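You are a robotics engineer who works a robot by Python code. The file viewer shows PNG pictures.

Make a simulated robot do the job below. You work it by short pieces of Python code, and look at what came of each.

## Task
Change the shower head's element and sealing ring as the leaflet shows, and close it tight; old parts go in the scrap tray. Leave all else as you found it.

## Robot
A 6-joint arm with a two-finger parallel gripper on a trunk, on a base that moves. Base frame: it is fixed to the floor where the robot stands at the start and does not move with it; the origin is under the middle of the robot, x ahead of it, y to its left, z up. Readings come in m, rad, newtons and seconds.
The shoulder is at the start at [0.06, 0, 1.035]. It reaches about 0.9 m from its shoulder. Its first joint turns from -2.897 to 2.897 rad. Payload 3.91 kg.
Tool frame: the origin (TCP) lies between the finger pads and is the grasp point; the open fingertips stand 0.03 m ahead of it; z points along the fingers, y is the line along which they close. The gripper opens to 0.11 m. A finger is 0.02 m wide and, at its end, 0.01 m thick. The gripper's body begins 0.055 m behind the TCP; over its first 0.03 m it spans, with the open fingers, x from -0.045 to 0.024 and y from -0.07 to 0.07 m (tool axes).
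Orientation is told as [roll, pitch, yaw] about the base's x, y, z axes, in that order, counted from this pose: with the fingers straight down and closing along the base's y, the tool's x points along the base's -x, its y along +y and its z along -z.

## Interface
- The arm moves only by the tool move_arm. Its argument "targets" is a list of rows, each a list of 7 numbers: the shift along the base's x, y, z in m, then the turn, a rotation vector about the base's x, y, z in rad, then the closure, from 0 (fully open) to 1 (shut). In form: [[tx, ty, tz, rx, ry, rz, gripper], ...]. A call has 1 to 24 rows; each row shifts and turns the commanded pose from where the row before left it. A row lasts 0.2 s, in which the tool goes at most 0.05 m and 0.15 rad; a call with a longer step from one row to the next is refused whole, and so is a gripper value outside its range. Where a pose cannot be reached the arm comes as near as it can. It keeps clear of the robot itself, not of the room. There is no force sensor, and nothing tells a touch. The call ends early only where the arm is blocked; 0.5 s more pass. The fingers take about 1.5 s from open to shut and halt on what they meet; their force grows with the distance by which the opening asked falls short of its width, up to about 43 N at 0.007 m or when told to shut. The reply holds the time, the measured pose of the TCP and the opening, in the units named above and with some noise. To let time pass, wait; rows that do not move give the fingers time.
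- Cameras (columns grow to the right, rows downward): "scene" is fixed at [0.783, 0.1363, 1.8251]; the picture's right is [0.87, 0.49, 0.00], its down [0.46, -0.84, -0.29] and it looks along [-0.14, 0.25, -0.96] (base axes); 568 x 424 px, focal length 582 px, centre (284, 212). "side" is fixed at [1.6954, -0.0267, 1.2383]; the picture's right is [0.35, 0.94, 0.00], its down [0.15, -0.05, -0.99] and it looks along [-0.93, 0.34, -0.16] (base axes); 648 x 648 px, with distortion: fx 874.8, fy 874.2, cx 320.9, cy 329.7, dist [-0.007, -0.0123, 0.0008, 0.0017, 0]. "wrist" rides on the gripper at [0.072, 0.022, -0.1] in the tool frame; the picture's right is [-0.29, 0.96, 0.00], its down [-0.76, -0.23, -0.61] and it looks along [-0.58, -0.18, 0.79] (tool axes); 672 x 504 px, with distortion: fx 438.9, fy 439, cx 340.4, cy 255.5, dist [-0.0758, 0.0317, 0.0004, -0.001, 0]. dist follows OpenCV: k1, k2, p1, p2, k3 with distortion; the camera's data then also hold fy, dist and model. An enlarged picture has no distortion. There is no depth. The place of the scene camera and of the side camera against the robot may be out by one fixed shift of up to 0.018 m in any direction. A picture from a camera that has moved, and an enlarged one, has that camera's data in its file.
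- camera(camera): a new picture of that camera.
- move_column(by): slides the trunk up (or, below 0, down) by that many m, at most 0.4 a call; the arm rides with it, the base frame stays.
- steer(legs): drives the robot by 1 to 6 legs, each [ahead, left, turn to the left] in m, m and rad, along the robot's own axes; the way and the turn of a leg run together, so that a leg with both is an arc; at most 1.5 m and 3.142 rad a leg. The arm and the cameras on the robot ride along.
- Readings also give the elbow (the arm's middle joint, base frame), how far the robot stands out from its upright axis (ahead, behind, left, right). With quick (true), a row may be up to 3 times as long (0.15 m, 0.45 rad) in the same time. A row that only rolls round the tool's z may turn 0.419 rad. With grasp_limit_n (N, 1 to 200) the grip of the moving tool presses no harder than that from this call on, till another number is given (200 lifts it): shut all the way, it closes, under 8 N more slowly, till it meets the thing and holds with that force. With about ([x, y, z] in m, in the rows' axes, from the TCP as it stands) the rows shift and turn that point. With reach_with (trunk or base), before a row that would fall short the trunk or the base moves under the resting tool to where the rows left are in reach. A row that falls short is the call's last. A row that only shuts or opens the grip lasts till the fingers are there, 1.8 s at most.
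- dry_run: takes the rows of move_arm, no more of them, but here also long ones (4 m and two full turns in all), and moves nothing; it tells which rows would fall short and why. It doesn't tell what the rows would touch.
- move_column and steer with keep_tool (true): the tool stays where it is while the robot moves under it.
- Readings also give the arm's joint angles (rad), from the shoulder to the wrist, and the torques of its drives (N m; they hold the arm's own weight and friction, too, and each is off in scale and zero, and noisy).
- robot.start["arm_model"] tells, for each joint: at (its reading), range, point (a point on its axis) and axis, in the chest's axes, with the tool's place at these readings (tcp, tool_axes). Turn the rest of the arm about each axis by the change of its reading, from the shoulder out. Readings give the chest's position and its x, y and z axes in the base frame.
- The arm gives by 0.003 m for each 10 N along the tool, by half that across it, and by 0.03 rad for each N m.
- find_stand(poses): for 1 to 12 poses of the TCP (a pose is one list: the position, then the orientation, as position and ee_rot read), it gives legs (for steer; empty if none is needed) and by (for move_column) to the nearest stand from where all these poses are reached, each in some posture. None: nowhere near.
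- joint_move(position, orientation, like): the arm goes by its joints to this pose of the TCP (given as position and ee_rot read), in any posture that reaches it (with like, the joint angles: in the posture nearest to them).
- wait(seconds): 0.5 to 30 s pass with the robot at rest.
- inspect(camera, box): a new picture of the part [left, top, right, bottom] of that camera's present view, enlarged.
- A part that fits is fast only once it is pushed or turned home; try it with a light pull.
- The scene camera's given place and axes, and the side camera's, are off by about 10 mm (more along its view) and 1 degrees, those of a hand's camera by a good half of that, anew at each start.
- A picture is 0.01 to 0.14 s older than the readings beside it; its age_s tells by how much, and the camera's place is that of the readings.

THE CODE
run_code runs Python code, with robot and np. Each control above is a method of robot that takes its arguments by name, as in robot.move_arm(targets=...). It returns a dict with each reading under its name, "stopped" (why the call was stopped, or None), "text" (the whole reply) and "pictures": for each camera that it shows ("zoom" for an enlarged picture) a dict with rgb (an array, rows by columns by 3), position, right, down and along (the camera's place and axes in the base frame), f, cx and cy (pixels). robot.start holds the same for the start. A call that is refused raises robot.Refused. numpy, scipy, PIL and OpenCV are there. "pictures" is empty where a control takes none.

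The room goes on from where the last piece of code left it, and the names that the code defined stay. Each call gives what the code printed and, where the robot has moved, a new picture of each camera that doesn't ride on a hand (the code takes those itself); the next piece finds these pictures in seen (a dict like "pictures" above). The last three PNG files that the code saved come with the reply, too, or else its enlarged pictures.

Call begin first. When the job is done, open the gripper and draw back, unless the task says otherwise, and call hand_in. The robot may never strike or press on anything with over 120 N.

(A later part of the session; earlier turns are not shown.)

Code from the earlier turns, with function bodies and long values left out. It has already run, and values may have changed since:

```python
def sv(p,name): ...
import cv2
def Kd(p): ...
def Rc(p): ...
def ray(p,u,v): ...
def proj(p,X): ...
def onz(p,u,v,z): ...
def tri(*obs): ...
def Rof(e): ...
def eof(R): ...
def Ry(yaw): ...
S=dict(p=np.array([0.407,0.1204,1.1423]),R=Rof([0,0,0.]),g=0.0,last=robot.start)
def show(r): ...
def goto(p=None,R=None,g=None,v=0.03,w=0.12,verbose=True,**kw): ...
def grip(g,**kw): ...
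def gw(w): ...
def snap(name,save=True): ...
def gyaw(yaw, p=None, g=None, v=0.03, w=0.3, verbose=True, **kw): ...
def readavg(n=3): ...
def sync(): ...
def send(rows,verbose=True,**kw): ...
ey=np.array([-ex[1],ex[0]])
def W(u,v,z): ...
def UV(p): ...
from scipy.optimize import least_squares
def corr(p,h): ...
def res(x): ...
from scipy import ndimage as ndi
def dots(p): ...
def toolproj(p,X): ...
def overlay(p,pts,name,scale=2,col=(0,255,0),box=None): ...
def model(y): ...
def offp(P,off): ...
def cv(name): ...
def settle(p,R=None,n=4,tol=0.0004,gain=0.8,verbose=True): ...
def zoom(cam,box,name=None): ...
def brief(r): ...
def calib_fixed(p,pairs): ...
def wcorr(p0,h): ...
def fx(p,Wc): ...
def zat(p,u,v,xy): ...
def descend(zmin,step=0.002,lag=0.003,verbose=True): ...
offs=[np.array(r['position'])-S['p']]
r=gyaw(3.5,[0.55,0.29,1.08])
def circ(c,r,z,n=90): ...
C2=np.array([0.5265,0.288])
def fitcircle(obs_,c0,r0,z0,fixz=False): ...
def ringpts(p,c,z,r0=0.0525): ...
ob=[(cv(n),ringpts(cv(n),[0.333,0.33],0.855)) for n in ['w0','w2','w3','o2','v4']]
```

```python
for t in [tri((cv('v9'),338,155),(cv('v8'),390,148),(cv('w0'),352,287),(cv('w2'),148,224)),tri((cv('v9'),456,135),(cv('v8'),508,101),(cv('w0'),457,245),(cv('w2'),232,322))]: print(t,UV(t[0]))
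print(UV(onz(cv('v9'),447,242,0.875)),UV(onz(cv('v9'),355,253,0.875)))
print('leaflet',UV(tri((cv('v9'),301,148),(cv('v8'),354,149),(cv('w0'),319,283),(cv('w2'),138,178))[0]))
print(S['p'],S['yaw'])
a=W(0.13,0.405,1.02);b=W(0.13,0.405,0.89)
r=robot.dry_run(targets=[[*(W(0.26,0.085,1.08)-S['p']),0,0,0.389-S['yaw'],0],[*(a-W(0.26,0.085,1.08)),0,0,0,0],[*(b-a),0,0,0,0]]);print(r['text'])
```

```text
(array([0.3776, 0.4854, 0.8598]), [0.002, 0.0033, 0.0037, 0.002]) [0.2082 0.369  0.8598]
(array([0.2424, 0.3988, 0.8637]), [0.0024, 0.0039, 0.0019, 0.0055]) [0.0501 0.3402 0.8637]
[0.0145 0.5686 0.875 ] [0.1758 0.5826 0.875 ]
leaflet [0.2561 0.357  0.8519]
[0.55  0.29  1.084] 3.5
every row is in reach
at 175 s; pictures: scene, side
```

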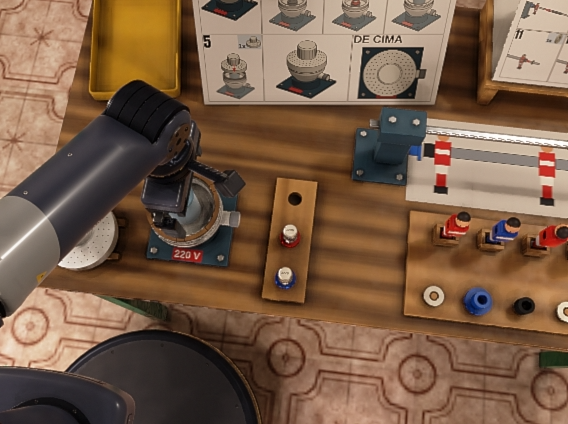

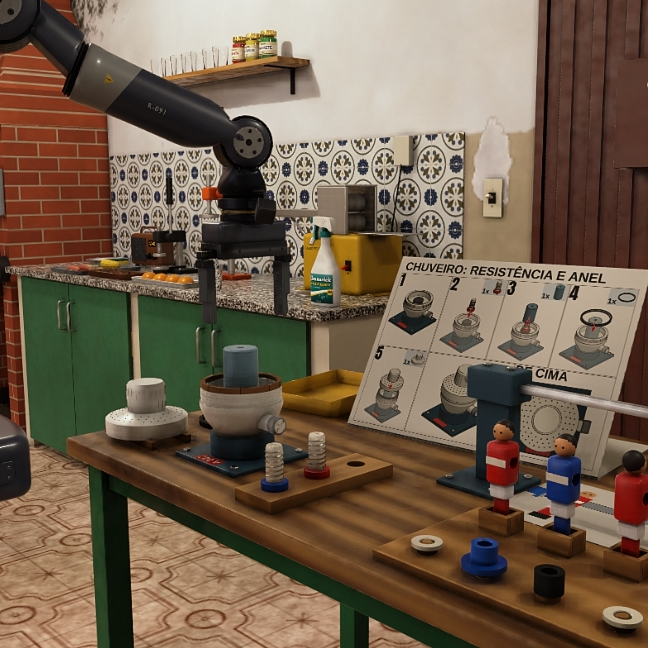

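```python
C=np.array([0.5262,0.2878])
G=C-0.053*ey
gyaw(0.389,[*G,1.07],g=gw(0.019),verbose=False)
grip(gw(0.019),verbose=False)
goto([*G,1.045],v=0.01,verbose=False);settle([*G,1.045],Ry(0.389),n=2)
snap('a')
goto(S['p']+[0,0,-0.045],v=0.008,verbose=False);settle([*G,1.0],Ry(0.389),n=3)
snap('b');zoom('side',[175,330,285,440],'c');show(S['last'])
```

```text
settle [ 0.0011  0.0006 -0.0005] [-0.003  0.003  0.388] cmd off [-0.0003 -0.0001  0.0009]
  settle [-0.0026  0.001   0.0009] [-0.001 -0.006  0.386] cmd off [-0.0012 -0.0006  0.0013]
  settle [-0.0003  0.0009 -0.0003] [ 0.004 -0.002  0.392] cmd off [ 0.0006 -0.0003  0.0001]
  settle [ 0.0002  0.0006 -0.0001] [ 0.004 -0.002  0.392] cmd off [ 0.0009 -0.001   0.0003]
  settle [ 0.0002  0.0006 -0.0007] [-0.007  0.001  0.387] cmd off [ 0.0007 -0.0015  0.0004]
t 185.7 pos [0.5465 0.2394 0.9993] rot [-0.007  0.001  0.387] w 0.0191 stop None 
   q [0.41  0.442 0.    1.826 0.    0.878 1.147] tq [ 0.43 -9.5   0.34 -5.32 -0.1  -0.09 -0.2 ]
at 186 s; pictures: scene, side, a.png, b.png, c.png
```

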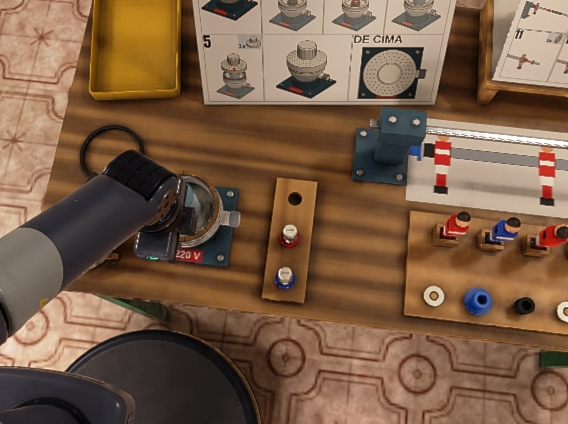

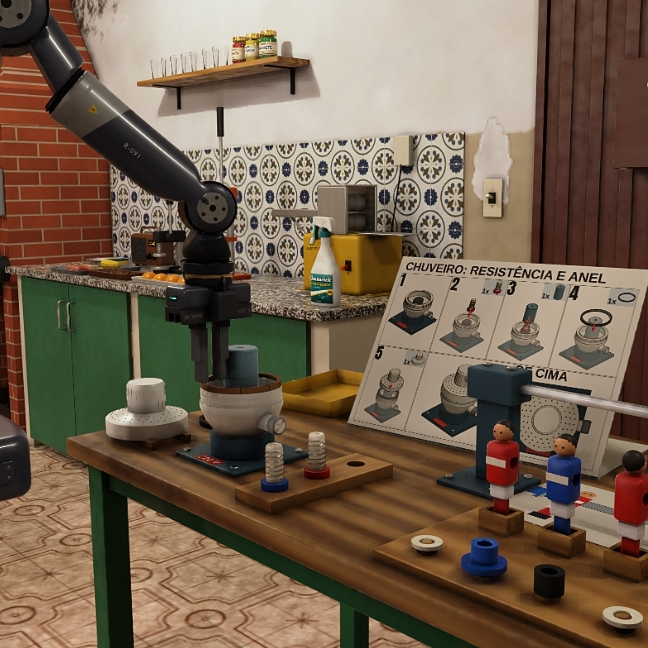

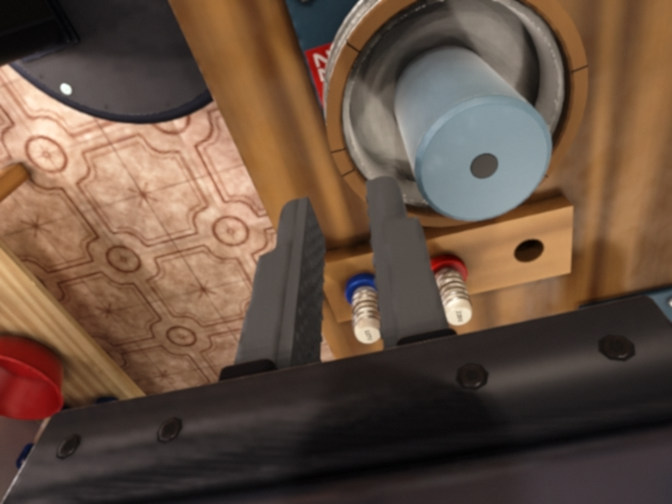

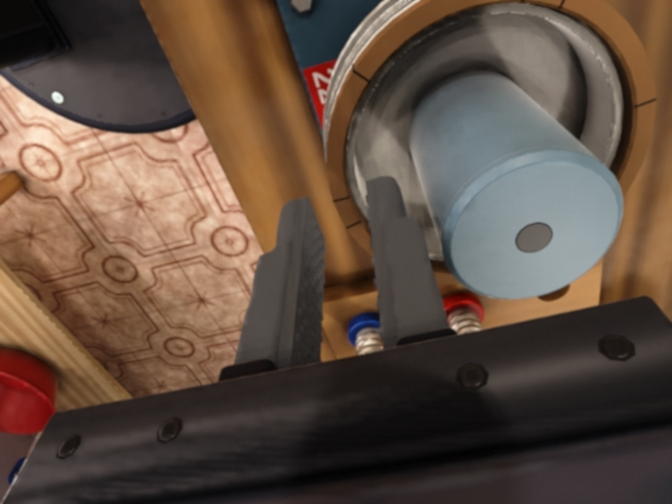

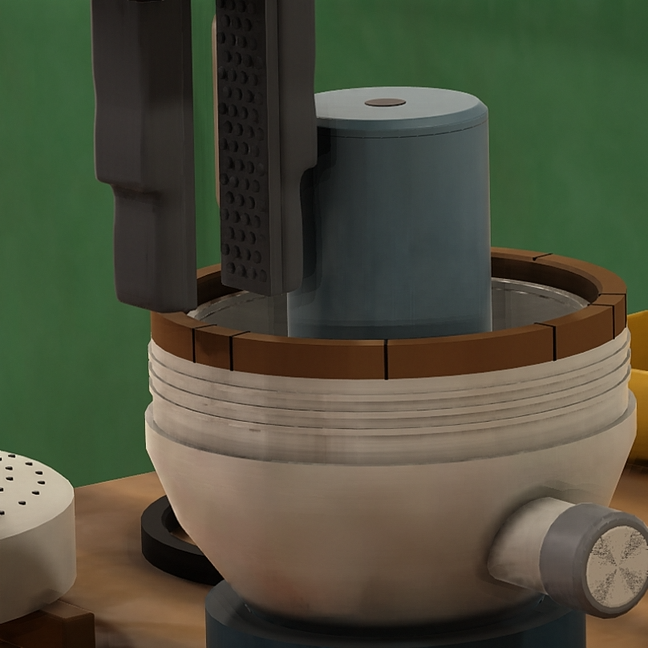

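```python
print(descend(0.9885,step=0.002))
zoom('side',[175,330,285,440],'a')
grip(1.0,grasp_limit_n=25)
snap('b');zoom('side',[175,330,285,440],'c');
```

```text
z 0.9985 lag 0.0012 [0.5462 0.2365] [-0.007  0.001  0.387] [ 0.36 -9.04  0.39 -5.42 -0.09 -0.09 -0.16]
  z 0.9961 lag 0.0008 [0.5455 0.2381] [-0.007  0.001  0.387] [ 0.66 -9.1   0.4  -5.2  -0.05 -0.1  -0.17]
  z 0.9943 lag 0.0010 [0.546  0.2378] [-0.007  0.001  0.385] [ 0.69 -9.47  0.38 -5.31 -0.09 -0.08 -0.19]
  z 0.9933 lag 0.0020 [0.5463 0.2381] [-0.007  0.001  0.387] [ 0.82 -9.1   0.32 -5.27 -0.07 -0.12 -0.19]
  z 0.9904 lag 0.0011 [0.5468 0.2394] [-0.007  0.001  0.387] [ 0.7  -9.61  0.33 -5.19 -0.05 -0.01 -0.2 ]
  z 0.9883 lag 0.0010 [0.5466 0.2378] [-0.007  0.001  0.387] [ 0.22 -9.23  0.43 -5.59 -0.05 -0.13 -0.15]
False
t 190.0 pos [0.5464 0.2379 0.9886] rot [-0.007  0.002  0.387] w 0.0064 stop None 
   q [0.408 0.466 0.    1.836 0.    0.846 1.15 ] tq [-0.1  -8.93  0.3  -5.62 -0.05 -0.12 -0.16]
at 190 s; pictures: scene, side, a.png, b.png, c.png
```

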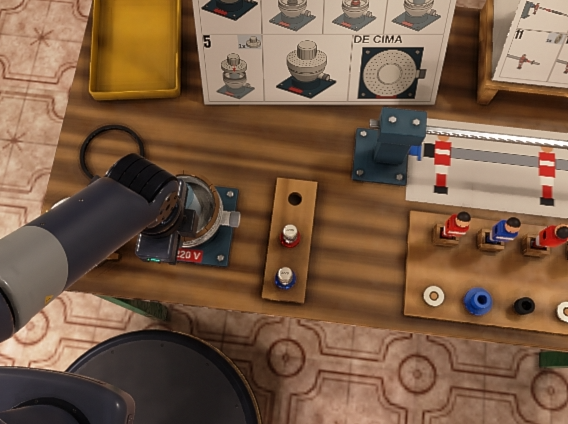

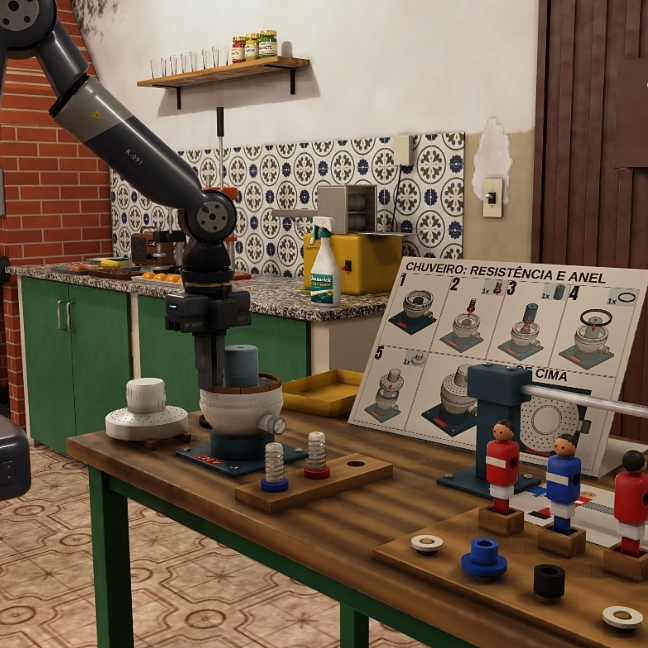

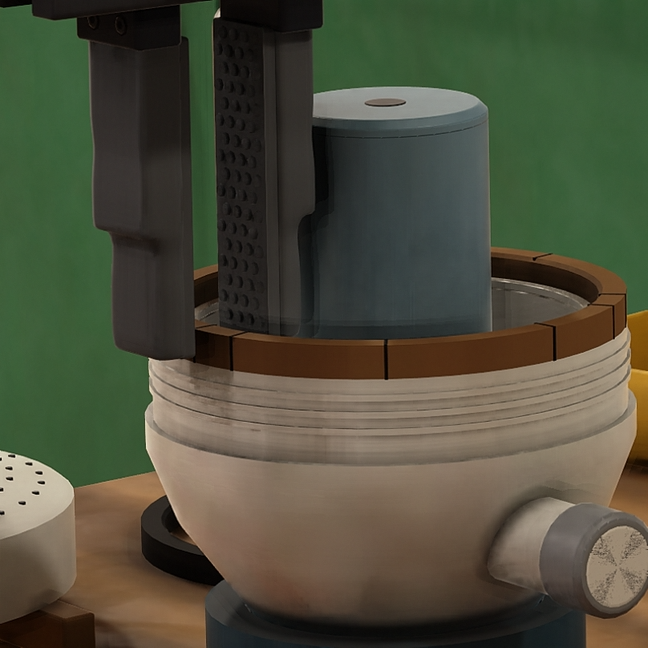

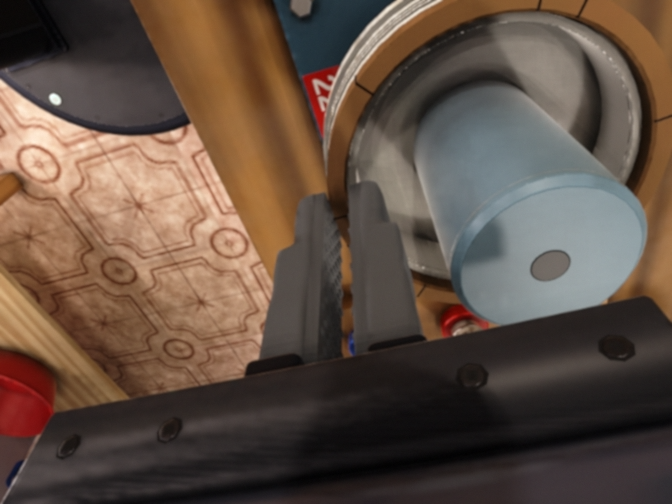

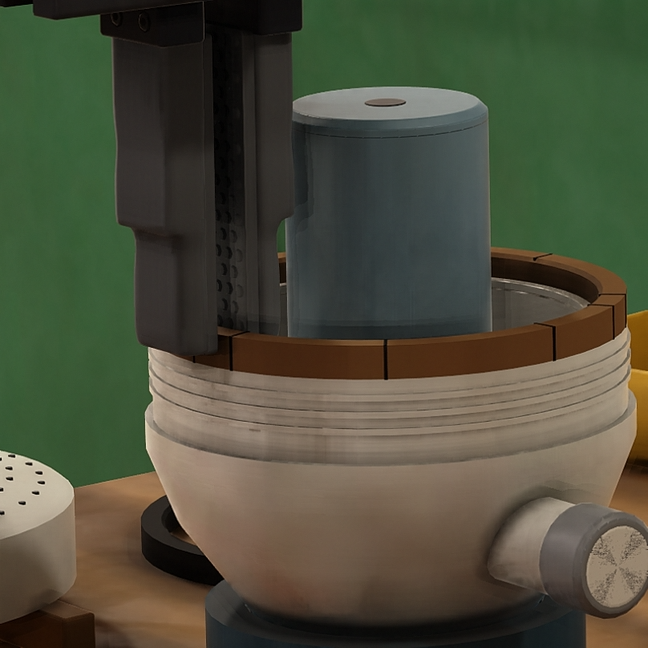

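```python
RINGGRASP=np.array(S['last']['position']);snap('ringref',save=False)
for i in range(5):
    r=goto(S['p']+[0,0,0.002],verbose=False);brief(r)
zoom('side',[175,330,285,440],'a');snap('b');
```

```text
yaw 0.39 pos [0.547  0.2377 0.9909] rot [-0.007  0.002  0.387] w 0.0064 cmd [0.547  0.2372 0.9904] tq [ 1.3  -9.15  0.45 -5.49 -0.05  0.06 -0.23]
yaw 0.39 pos [0.5469 0.2386 0.9917] rot [-0.007  0.002  0.387] w 0.0064 cmd [0.547  0.2372 0.9924] tq [ 0.26 -9.04  0.28 -5.64 -0.08 -0.09 -0.15]
yaw 0.39 pos [0.5481 0.2374 0.9943] rot [-0.007  0.002  0.387] w 0.0064 cmd [0.547  0.2372 0.9944] tq [ 0.86 -9.34  0.29 -5.67 -0.07  0.03 -0.2 ]
yaw 0.39 pos [0.546  0.238  0.9959] rot [-0.007  0.002  0.387] w 0.0063 cmd [0.547  0.2372 0.9964] tq [ 0.41 -9.55  0.4  -5.28 -0.08 -0.12 -0.16]
yaw 0.39 pos [0.5472 0.238  0.9982] rot [-0.007  0.002  0.387] w 0.0063 cmd [0.547  0.2372 0.9984] tq [ 0.99 -9.33  0.38 -5.74 -0.07  0.04 -0.2 ]
at 194 s; pictures: scene, side, a.png, b.png
```

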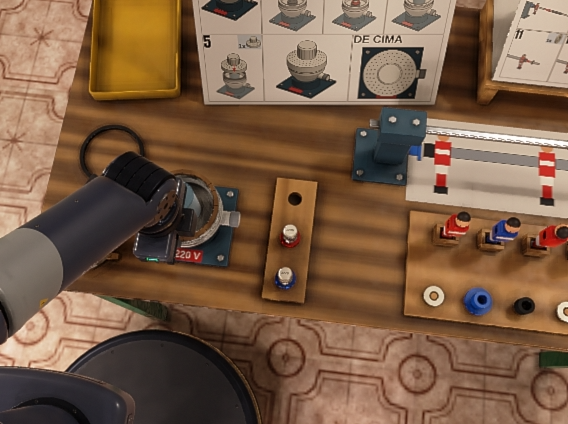

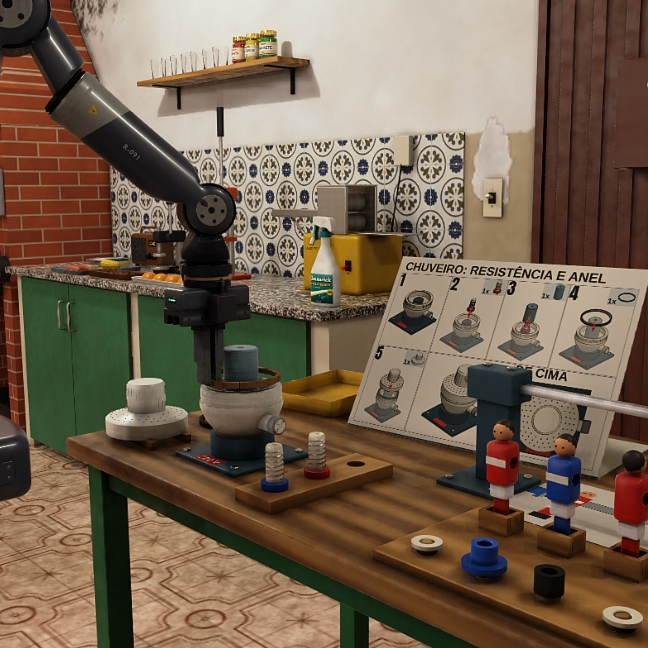

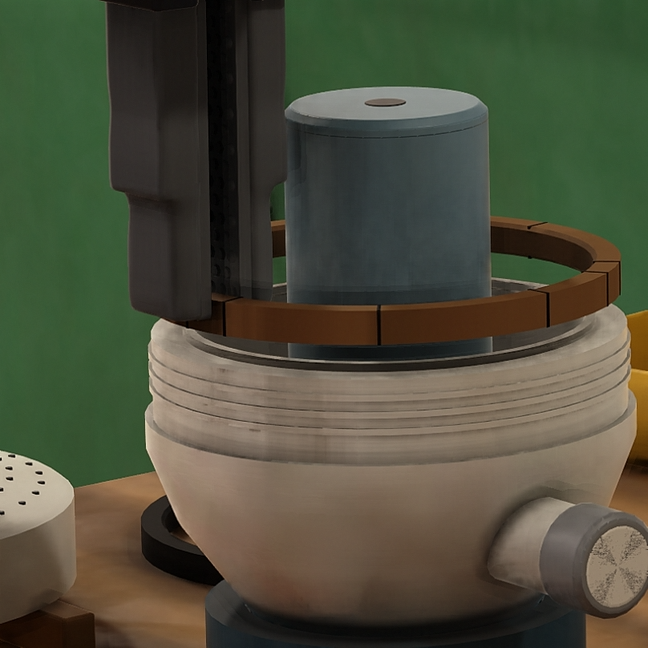

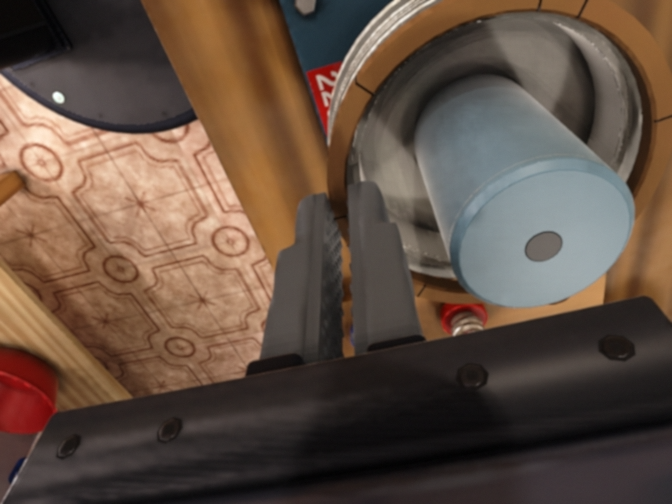

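```python
goto([*S['p'][:2],1.07],v=0.01,verbose=False)
zoom('side',[165,300,305,440],'a')
goto(W(0.13,0.25,1.07),v=0.02,verbose=False)
goto(W(0.12,0.36,0.98),v=0.02,verbose=False)
goto(W(0.118,0.412,0.94),v=0.015)
snap('b');zoom('side',[260,320,400,440],'c');
```

```text
t 202.6 pos [0.2783 0.4916 0.9392] rot [-0.004  0.001  0.386] w 0.0064 stop None 
   q [-0.017  1.292  0.     0.445  0.002  1.407  1.574] tq [  1.06 -19.06   0.38  -7.24  -0.08  -0.14  -0.22]
at 203 s; pictures: scene, side, a.png, b.png, c.png
```

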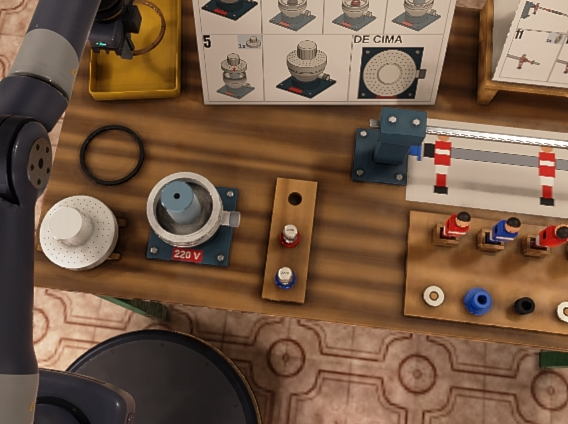

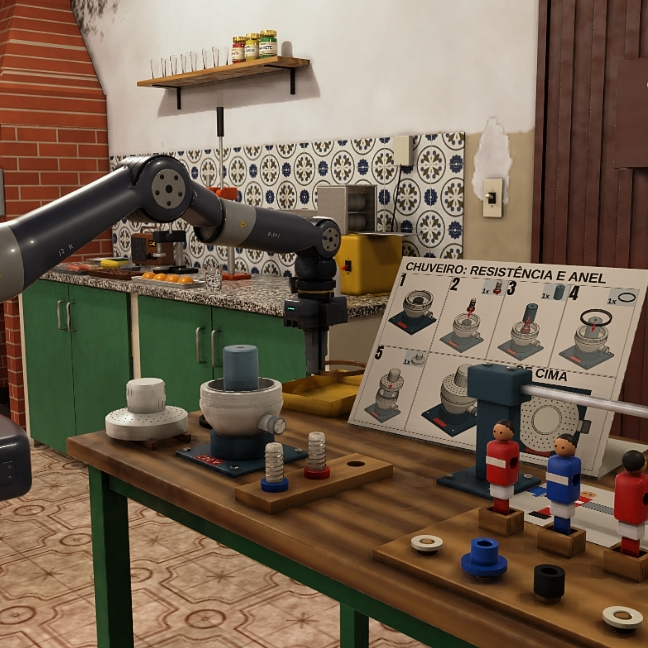

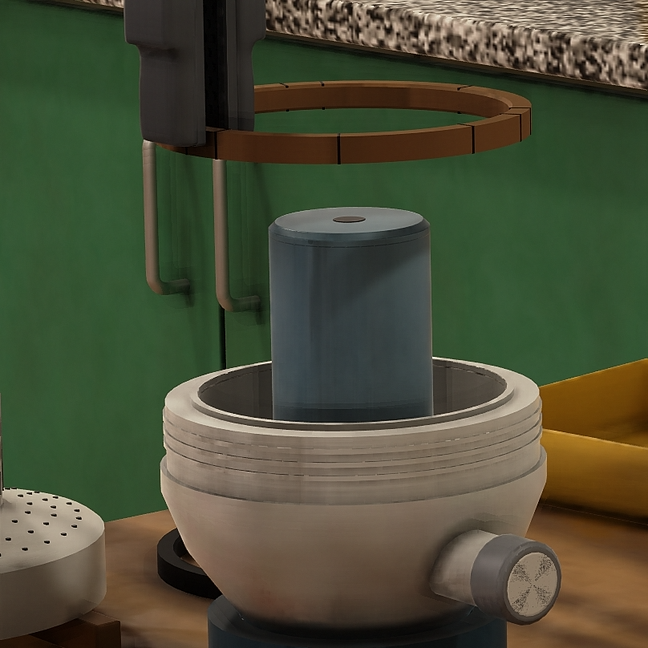

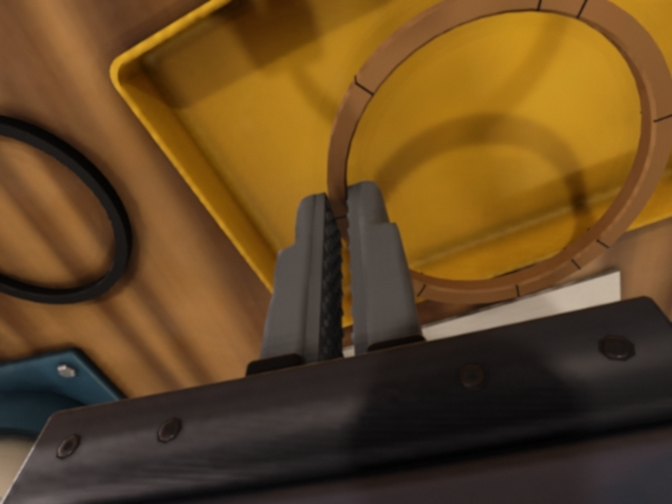

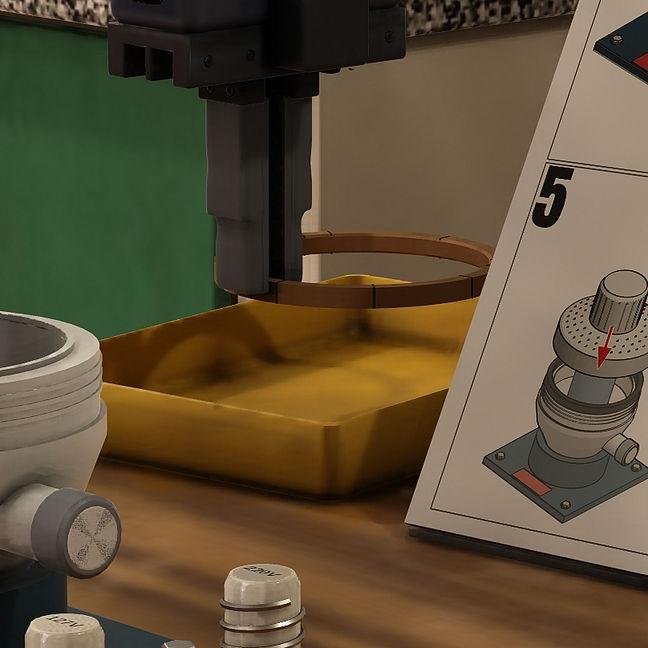

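```python
goto(W(0.113,0.412,0.90),v=0.008)
snap('a')
print(descend(0.88,step=0.002))
snap('b');zoom('side',[260,320,400,440],'c');
```

```text
t 204.2 pos [0.2725 0.4896 0.9007] rot [-0.004  0.001  0.388] w 0.0064 stop None 
   q [-0.024  1.346  0.     0.456  0.002  1.342  1.583] tq [  0.83 -19.23   0.39  -7.06  -0.06  -0.09  -0.21]
  z 0.8975 lag -0.0012 [0.2735 0.4892] [-0.004  0.001  0.386] [  0.04 -19.26   0.37  -7.16  -0.06  -0.17  -0.13]
  z 0.8966 lag -0.0001 [0.2731 0.4883] [-0.004  0.001  0.386] [  0.46 -18.63   0.36  -7.64  -0.07  -0.11  -0.15]
  z 0.8941 lag -0.0006 [0.273  0.4885] [-0.004  0.001  0.386] [  0.59 -18.76   0.42  -7.55  -0.08  -0.15  -0.18]
  z 0.8909 lag -0.0018 [0.2727 0.4885] [-0.004  0.001  0.386] [  1.06 -18.88   0.28  -7.45  -0.03  -0.13  -0.22]
  z 0.8890 lag -0.0017 [0.273  0.4902] [-0.004  0.001  0.386] [  0.41 -19.32   0.37  -7.13  -0.06  -0.16  -0.16]
  z 0.8895 lag 0.0008 [0.2727 0.4889] [-0.004  0.001  0.386] [  0.41 -18.76   0.32  -7.21  -0.05  -0.15  -0.16]
  z 0.8875 lag 0.0008 [0.2715 0.4881] [-0.003  0.001  0.386] [  0.1  -17.08   0.42  -6.77   0.04  -0.35  -0.18]
  z 0.8875 lag 0.0028 [0.2715 0.4881] [-0.003  0.001  0.386] [ -0.02 -15.94   0.35  -6.18   0.04  -0.54  -0.18]
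True
at 209 s; pictures: scene, side, a.png, b.png, c.png
```

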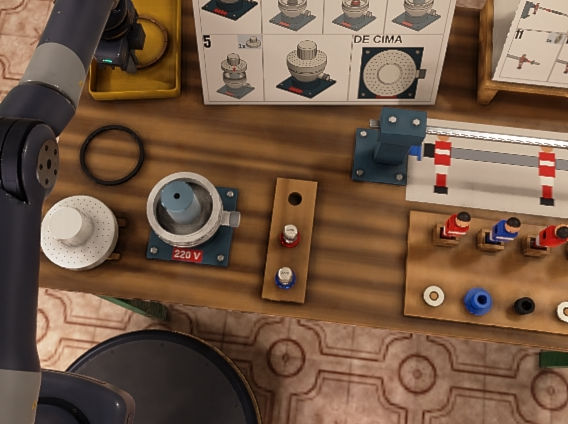

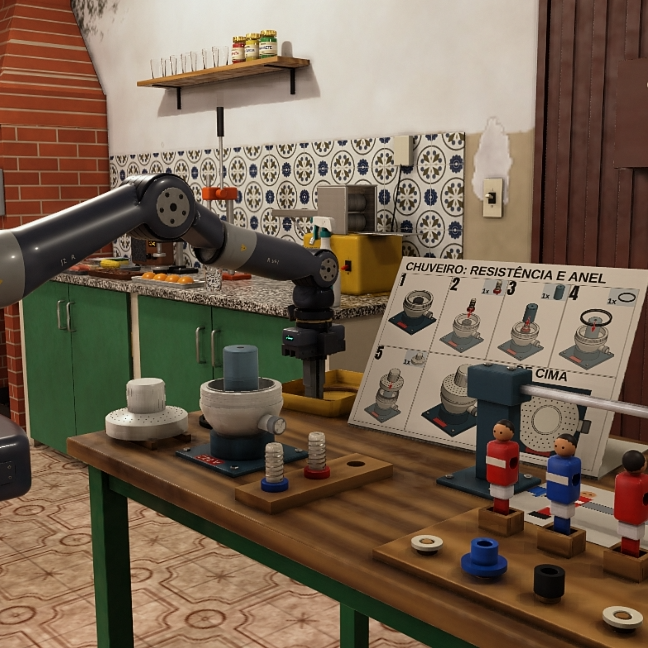

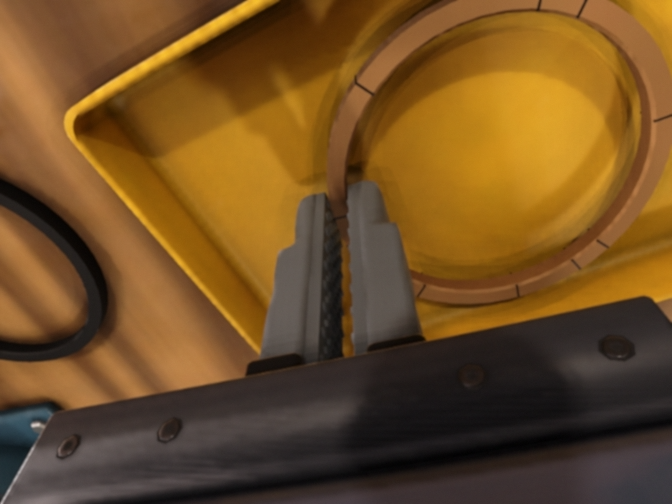

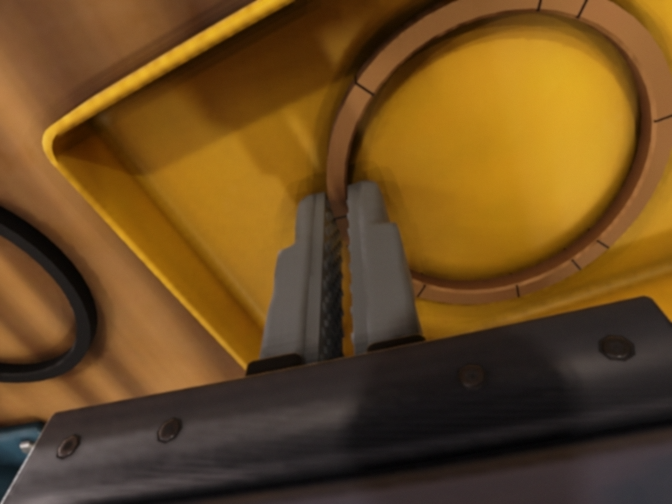

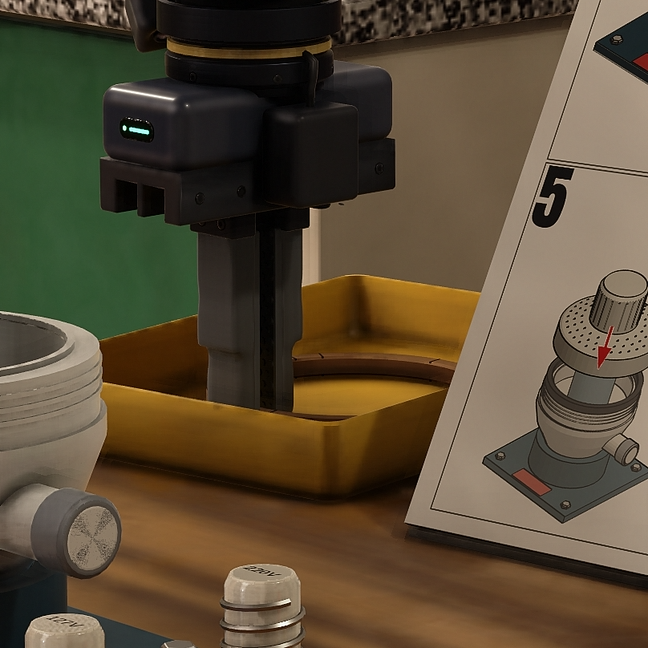

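```python
send([[0,0,0.003,0,0,0,1]],verbose=False)
grip(gw(0.022),verbose=False)
goto(S['p']+[0,0,0.06],v=0.015,verbose=False)
snap('a')
goto(W(0.13,0.30,1.06),verbose=False)
r=gyaw(1.96,[*C,1.08],g=gw(0.075));print(np.array(r['position'])-S['p'])
settle([*C,1.08],Ry(1.96),n=2)
snap('s0')
goto(S['p']+[0,0,-0.075],v=0.015,verbose=False);settle([*C,1.005],Ry(1.96),n=4)
snap('s1');
```

```text
t 215.3 pos [0.5243 0.2866 1.081 ] rot [-0.002  0.006  1.958] w 0.0751 stop None 
   q [ 0.351  0.414  0.     1.567 -0.005  1.166 -0.363] tq [ 0.08 -9.4   0.28 -7.05 -0.18  0.07 -0.14]
[-0.0019 -0.0012  0.001 ]
  settle [0.0003 0.     0.0005] [-0.002 -0.003  1.958] cmd off [ 0.0015  0.001  -0.0008]
  settle [ 0.0003 -0.0003  0.    ] [-0.002 -0.003  1.958] cmd off [ 0.0013  0.001  -0.0012]
  settle [ 0.0008 -0.0013 -0.002 ] [-0.002 -0.003  1.958] cmd off [ 0.0016  0.0002 -0.0023]
  settle [0.0005 0.0001 0.0004] [-0.002 -0.003  1.958] cmd off [ 0.001   0.0012 -0.0007]
  settle [0.0004 0.0005 0.0007] [0.005 0.007 1.965] cmd off [ 0.0006  0.0011 -0.001 ]
  settle [-0.0015 -0.0004 -0.0015] [0.003 0.007 1.963] cmd off [ 0.0002  0.0007 -0.0016]
at 220 s; pictures: scene, side, a.png, s0.png, s1.png
```

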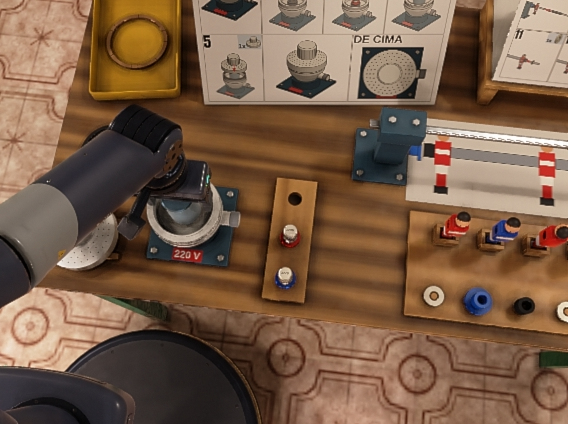

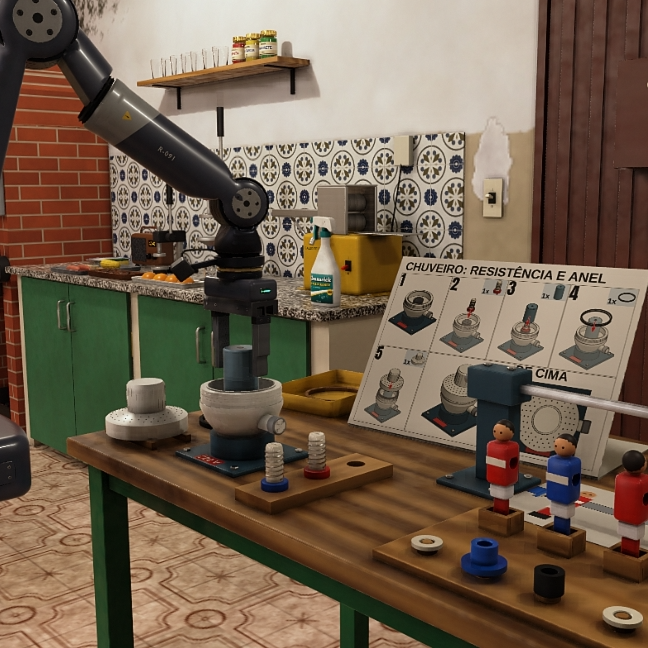

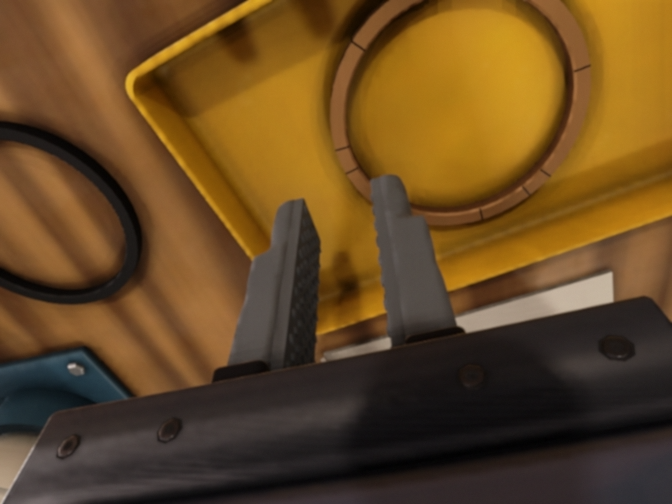

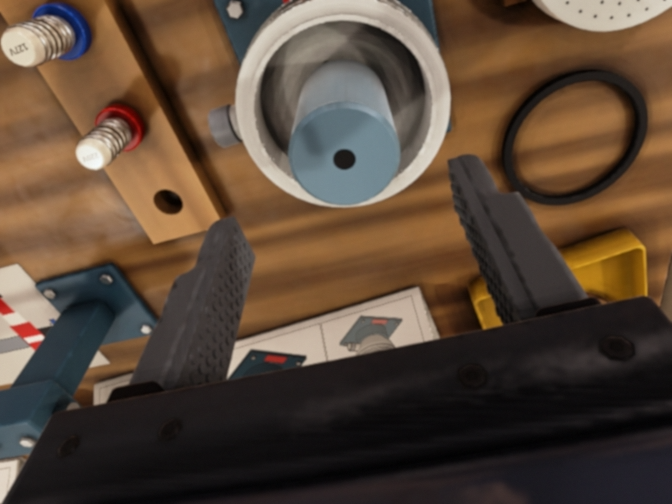

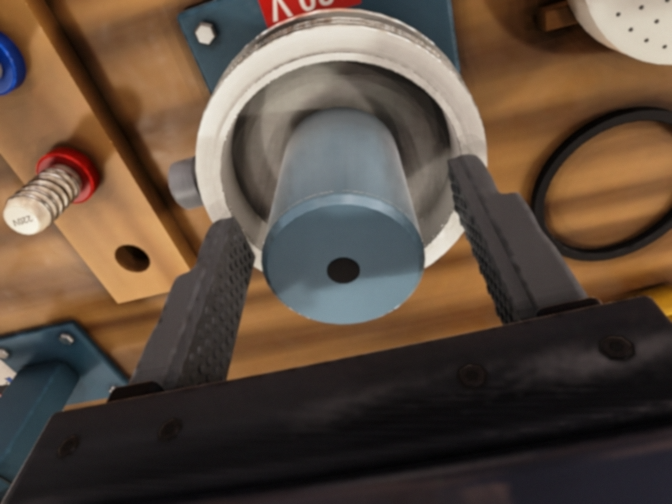

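```python
settle([*C,1.005],None,n=2)
r=grip(1.0,grasp_limit_n=30);SLEEVE=np.array(r['position']);SLEEVEROT=r['ee_rot'];snap('s2',save=False)
goto([*SLEEVE[:2],S['p'][2]],verbose=False)
for i in range(5):
    r=goto(S['p']+[0,0,0.002],verbose=False);brief(r)
zoom('side',[175,310,305,440],'a');snap('b');
```

```text
settle [0.0003 0.0004 0.0004] [0.001 0.005 1.962] cmd off [ 0.0014  0.001  -0.0004]
  settle [0.0003 0.0004 0.0004] [0.001 0.005 1.962] cmd off [ 0.0012  0.0007 -0.0007]
t 222.1 pos [0.5256 0.2876 1.0053] rot [0.004 0.    1.966] w 0.0485 stop None 
   q [ 0.358  0.532  0.     1.66   0.003  0.949 -0.379] tq [  1.21 -11.08   0.28  -5.75  -0.19   0.2   -0.19]
yaw 1.96 pos [0.5245 0.2877 1.0051] rot [-0.002 -0.002  1.965] w 0.0485 cmd [0.5256 0.2876 1.0063] tq [ -0.52 -11.     0.36  -5.58   0.4    0.48  -0.2 ]
yaw 1.96 pos [0.5249 0.2873 1.008 ] rot [-0.002 -0.002  1.965] w 0.0485 cmd [0.5256 0.2876 1.0083] tq [ -0.48 -11.     0.4   -5.26   0.4    0.42  -0.19]
yaw 1.96 pos [0.5243 0.2867 1.0094] rot [-0.003 -0.002  1.966] w 0.0485 cmd [0.5256 0.2876 1.0103] tq [ -0.45 -10.83   0.38  -5.29   0.36   0.45  -0.21]
yaw 1.96 pos [0.5245 0.2871 1.0135] rot [-0.003 -0.002  1.966] w 0.0485 cmd [0.5256 0.2876 1.0123] tq [ -0.73 -10.73   0.38  -5.46   0.32   0.45  -0.15]
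yaw 1.96 pos [0.5244 0.2858 1.014 ] rot [-0.001  0.002  1.962] w 0.0485 cmd [0.5256 0.2876 1.0143] tq [ -1.34 -11.19   0.33  -6.2    0.45   0.3   -0.18]
at 226 s; pictures: scene, side, a.png, b.png
```

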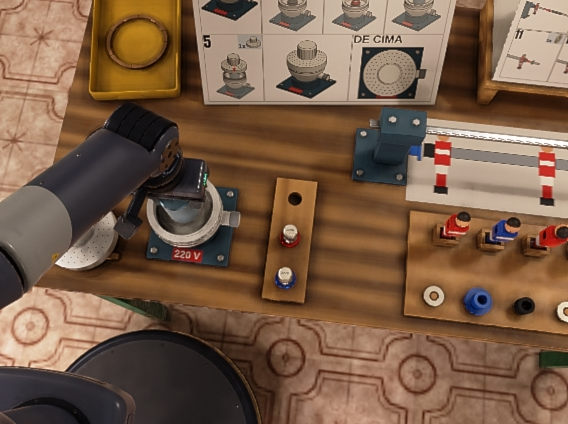

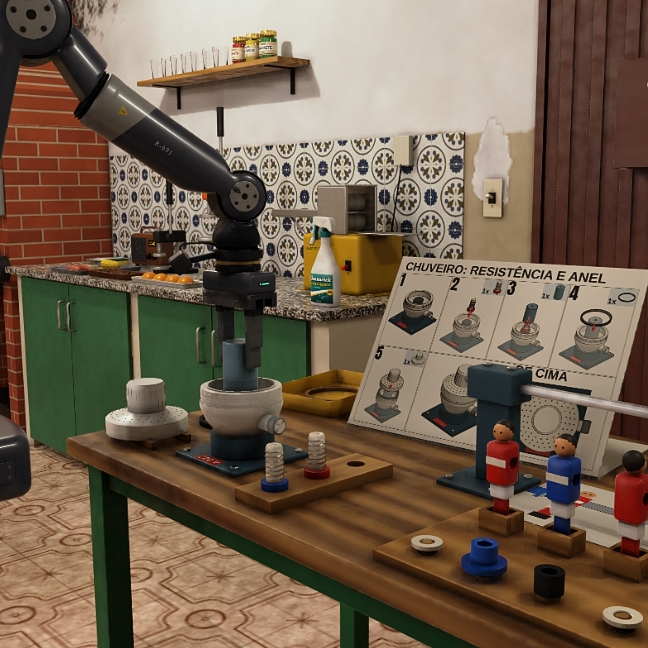

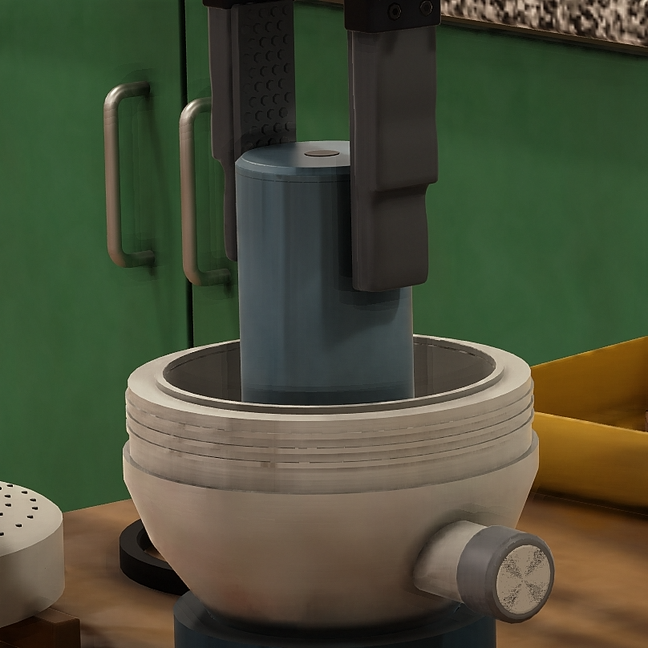

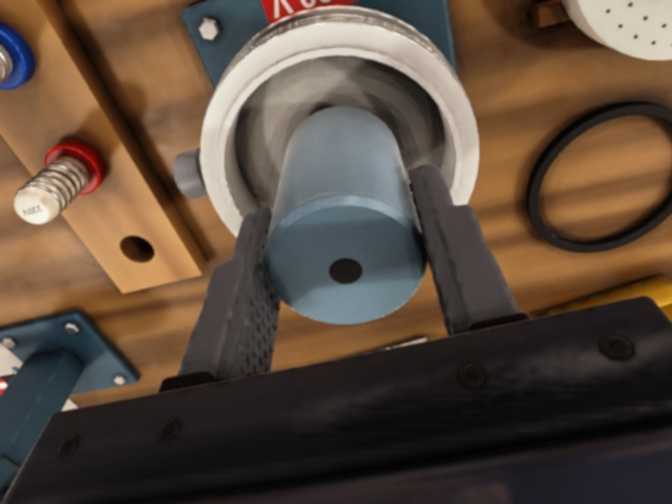

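```python
r=goto(S['p']+[0.0013,0.0008,0.002],verbose=False);brief(r)
for i in range(4):
    r=goto(S['p']+[0,0,0.025],v=0.005,verbose=False);brief(r)
zoom('side',[160,260,330,440],'a');snap('b');
```

```text
yaw 1.96 pos [0.5251 0.2875 1.0168] rot [0.003 0.002 1.964] w 0.0485 cmd [0.5269 0.2884 1.0163] tq [  1.05 -10.26   0.4   -5.8   -0.06  -0.11  -0.21]
yaw 1.96 pos [0.5244 0.2882 1.0417] rot [0.003 0.002 1.964] w 0.0485 cmd [0.5269 0.2884 1.0413] tq [  0.59 -10.18   0.34  -6.58  -0.09   0.06  -0.17]
yaw 1.96 pos [0.5256 0.288  1.0661] rot [0.002 0.002 1.962] w 0.0485 cmd [0.5269 0.2884 1.0663] tq [  1.47 -10.41   0.38  -6.75  -0.12   0.06  -0.24]
yaw 1.96 pos [0.5243 0.2882 1.0915] rot [0.002 0.    1.962] w 0.0485 cmd [0.5269 0.2884 1.0913] tq [ 0.31 -9.5   0.38 -7.02 -0.07  0.03 -0.15]
yaw 1.96 pos [0.5246 0.2864 1.1172] rot [0.002 0.    1.962] w 0.0485 cmd [0.5269 0.2884 1.1163] tq [ 0.78 -9.26  0.21 -7.19 -0.08  0.02 -0.18]
at 232 s; pictures: scene, side, a.png, b.png
```

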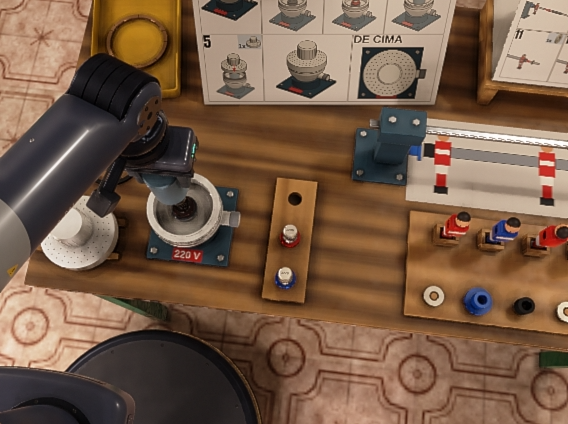

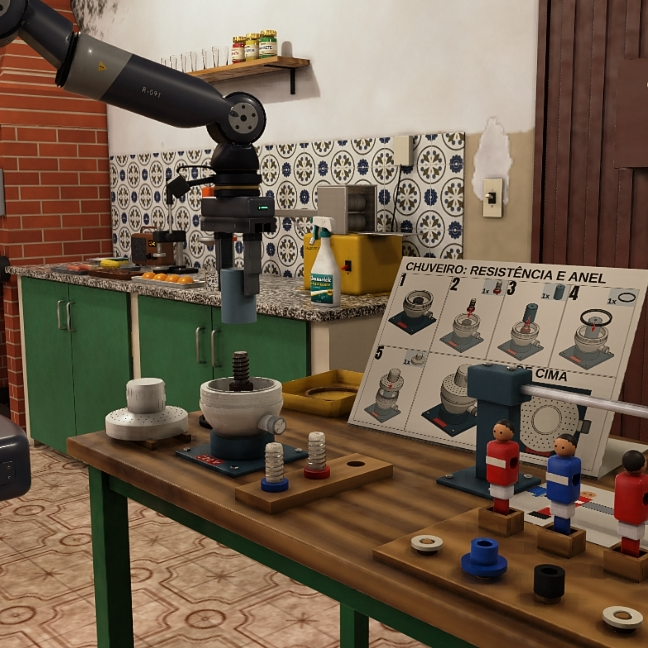

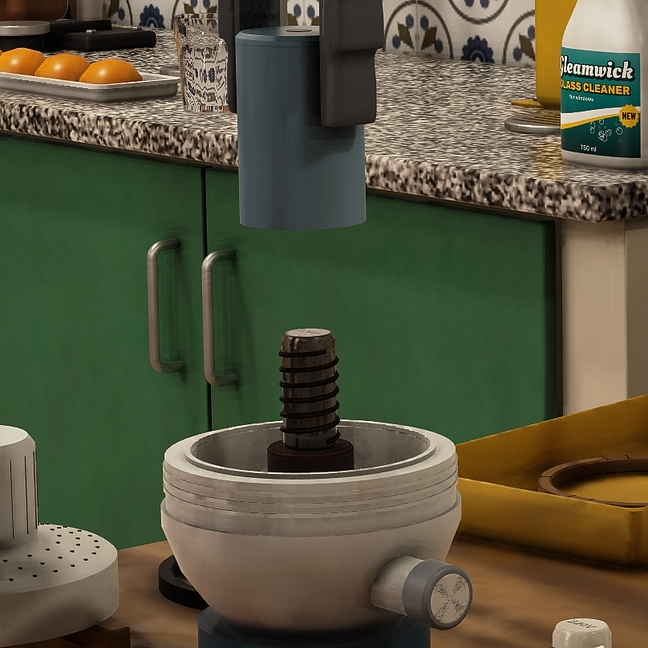

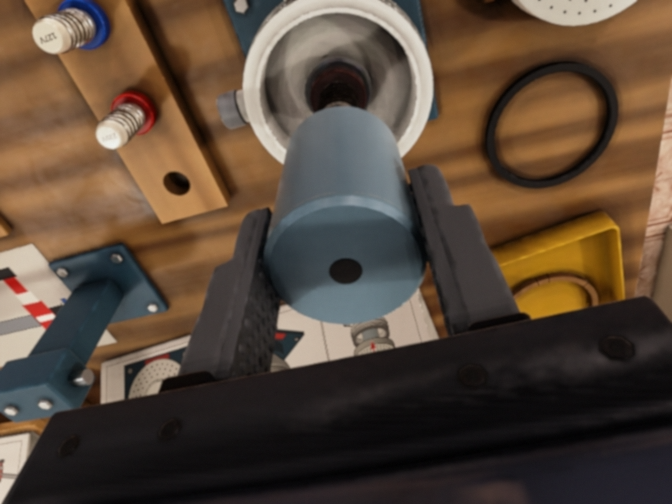

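```python
S['p']-=[0.002,0.0007,0]
SP=W(0.345,0.285,0)[:2]
goto([*SP,1.115],v=0.02,verbose=False)
goto([*SP,0.935],v=0.02)
print(descend(0.908,step=0.002))
zoom('side',[280,330,420,470],'a');snap('b');
```

```text
t 237.0 pos [0.5373 0.4583 0.9361] rot [0.003 0.002 1.964] w 0.0485 stop None 
   q [ 0.379  1.028  0.     0.998  0.002  1.119 -0.4  ] tq [  1.   -16.84   0.32  -6.43  -0.06  -0.1   -0.22]
  z 0.9338 lag -0.0003 [0.5354 0.46  ] [0.003 0.002 1.964] [  0.54 -16.56   0.27  -6.37  -0.09  -0.11  -0.18]
  z 0.9335 lag 0.0014 [0.5347 0.4598] [0.003 0.002 1.964] [  1.07 -16.31   0.34  -6.6   -0.09  -0.11  -0.22]
  z 0.9305 lag 0.0004 [0.536  0.4607] [0.003 0.002 1.964] [  1.23 -16.86   0.33  -6.46  -0.07  -0.13  -0.22]
  z 0.9284 lag 0.0003 [0.5356 0.46  ] [0.003 0.002 1.962] [  0.42 -16.42   0.32  -6.48  -0.11  -0.11  -0.16]
  z 0.9279 lag 0.0018 [0.5362 0.4592] [0.003 0.002 1.964] [  0.82 -16.26   0.34  -6.37  -0.08  -0.08  -0.17]
  z 0.9252 lag 0.0011 [0.5368 0.4595] [0.003 0.002 1.962] [  0.94 -16.24   0.36  -6.25  -0.08  -0.1   -0.2 ]
  z 0.9218 lag -0.0003 [0.5342 0.4597] [0.003 0.002 1.964] [  0.67 -16.49   0.34  -6.42  -0.08  -0.1   -0.21]
  z 0.9199 lag -0.0002 [0.5355 0.4608] [0.003 0.002 1.964] [  0.93 -16.44   0.41  -6.41  -0.09  -0.11  -0.19]
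  z 0.9196 lag 0.0015 [0.5356 0.4607] [0.003 0.    1.964] [  1.13 -14.66   0.35  -5.82  -0.18  -0.35  -0.17]
  z 0.9196 lag 0.0035 [0.5356 0.4607] [0.003 0.    1.964] [  1.35 -13.54   0.46  -5.34  -0.15  -0.28  -0.2 ]
True
at 242 s; pictures: scene, side, a.png, b.png
```

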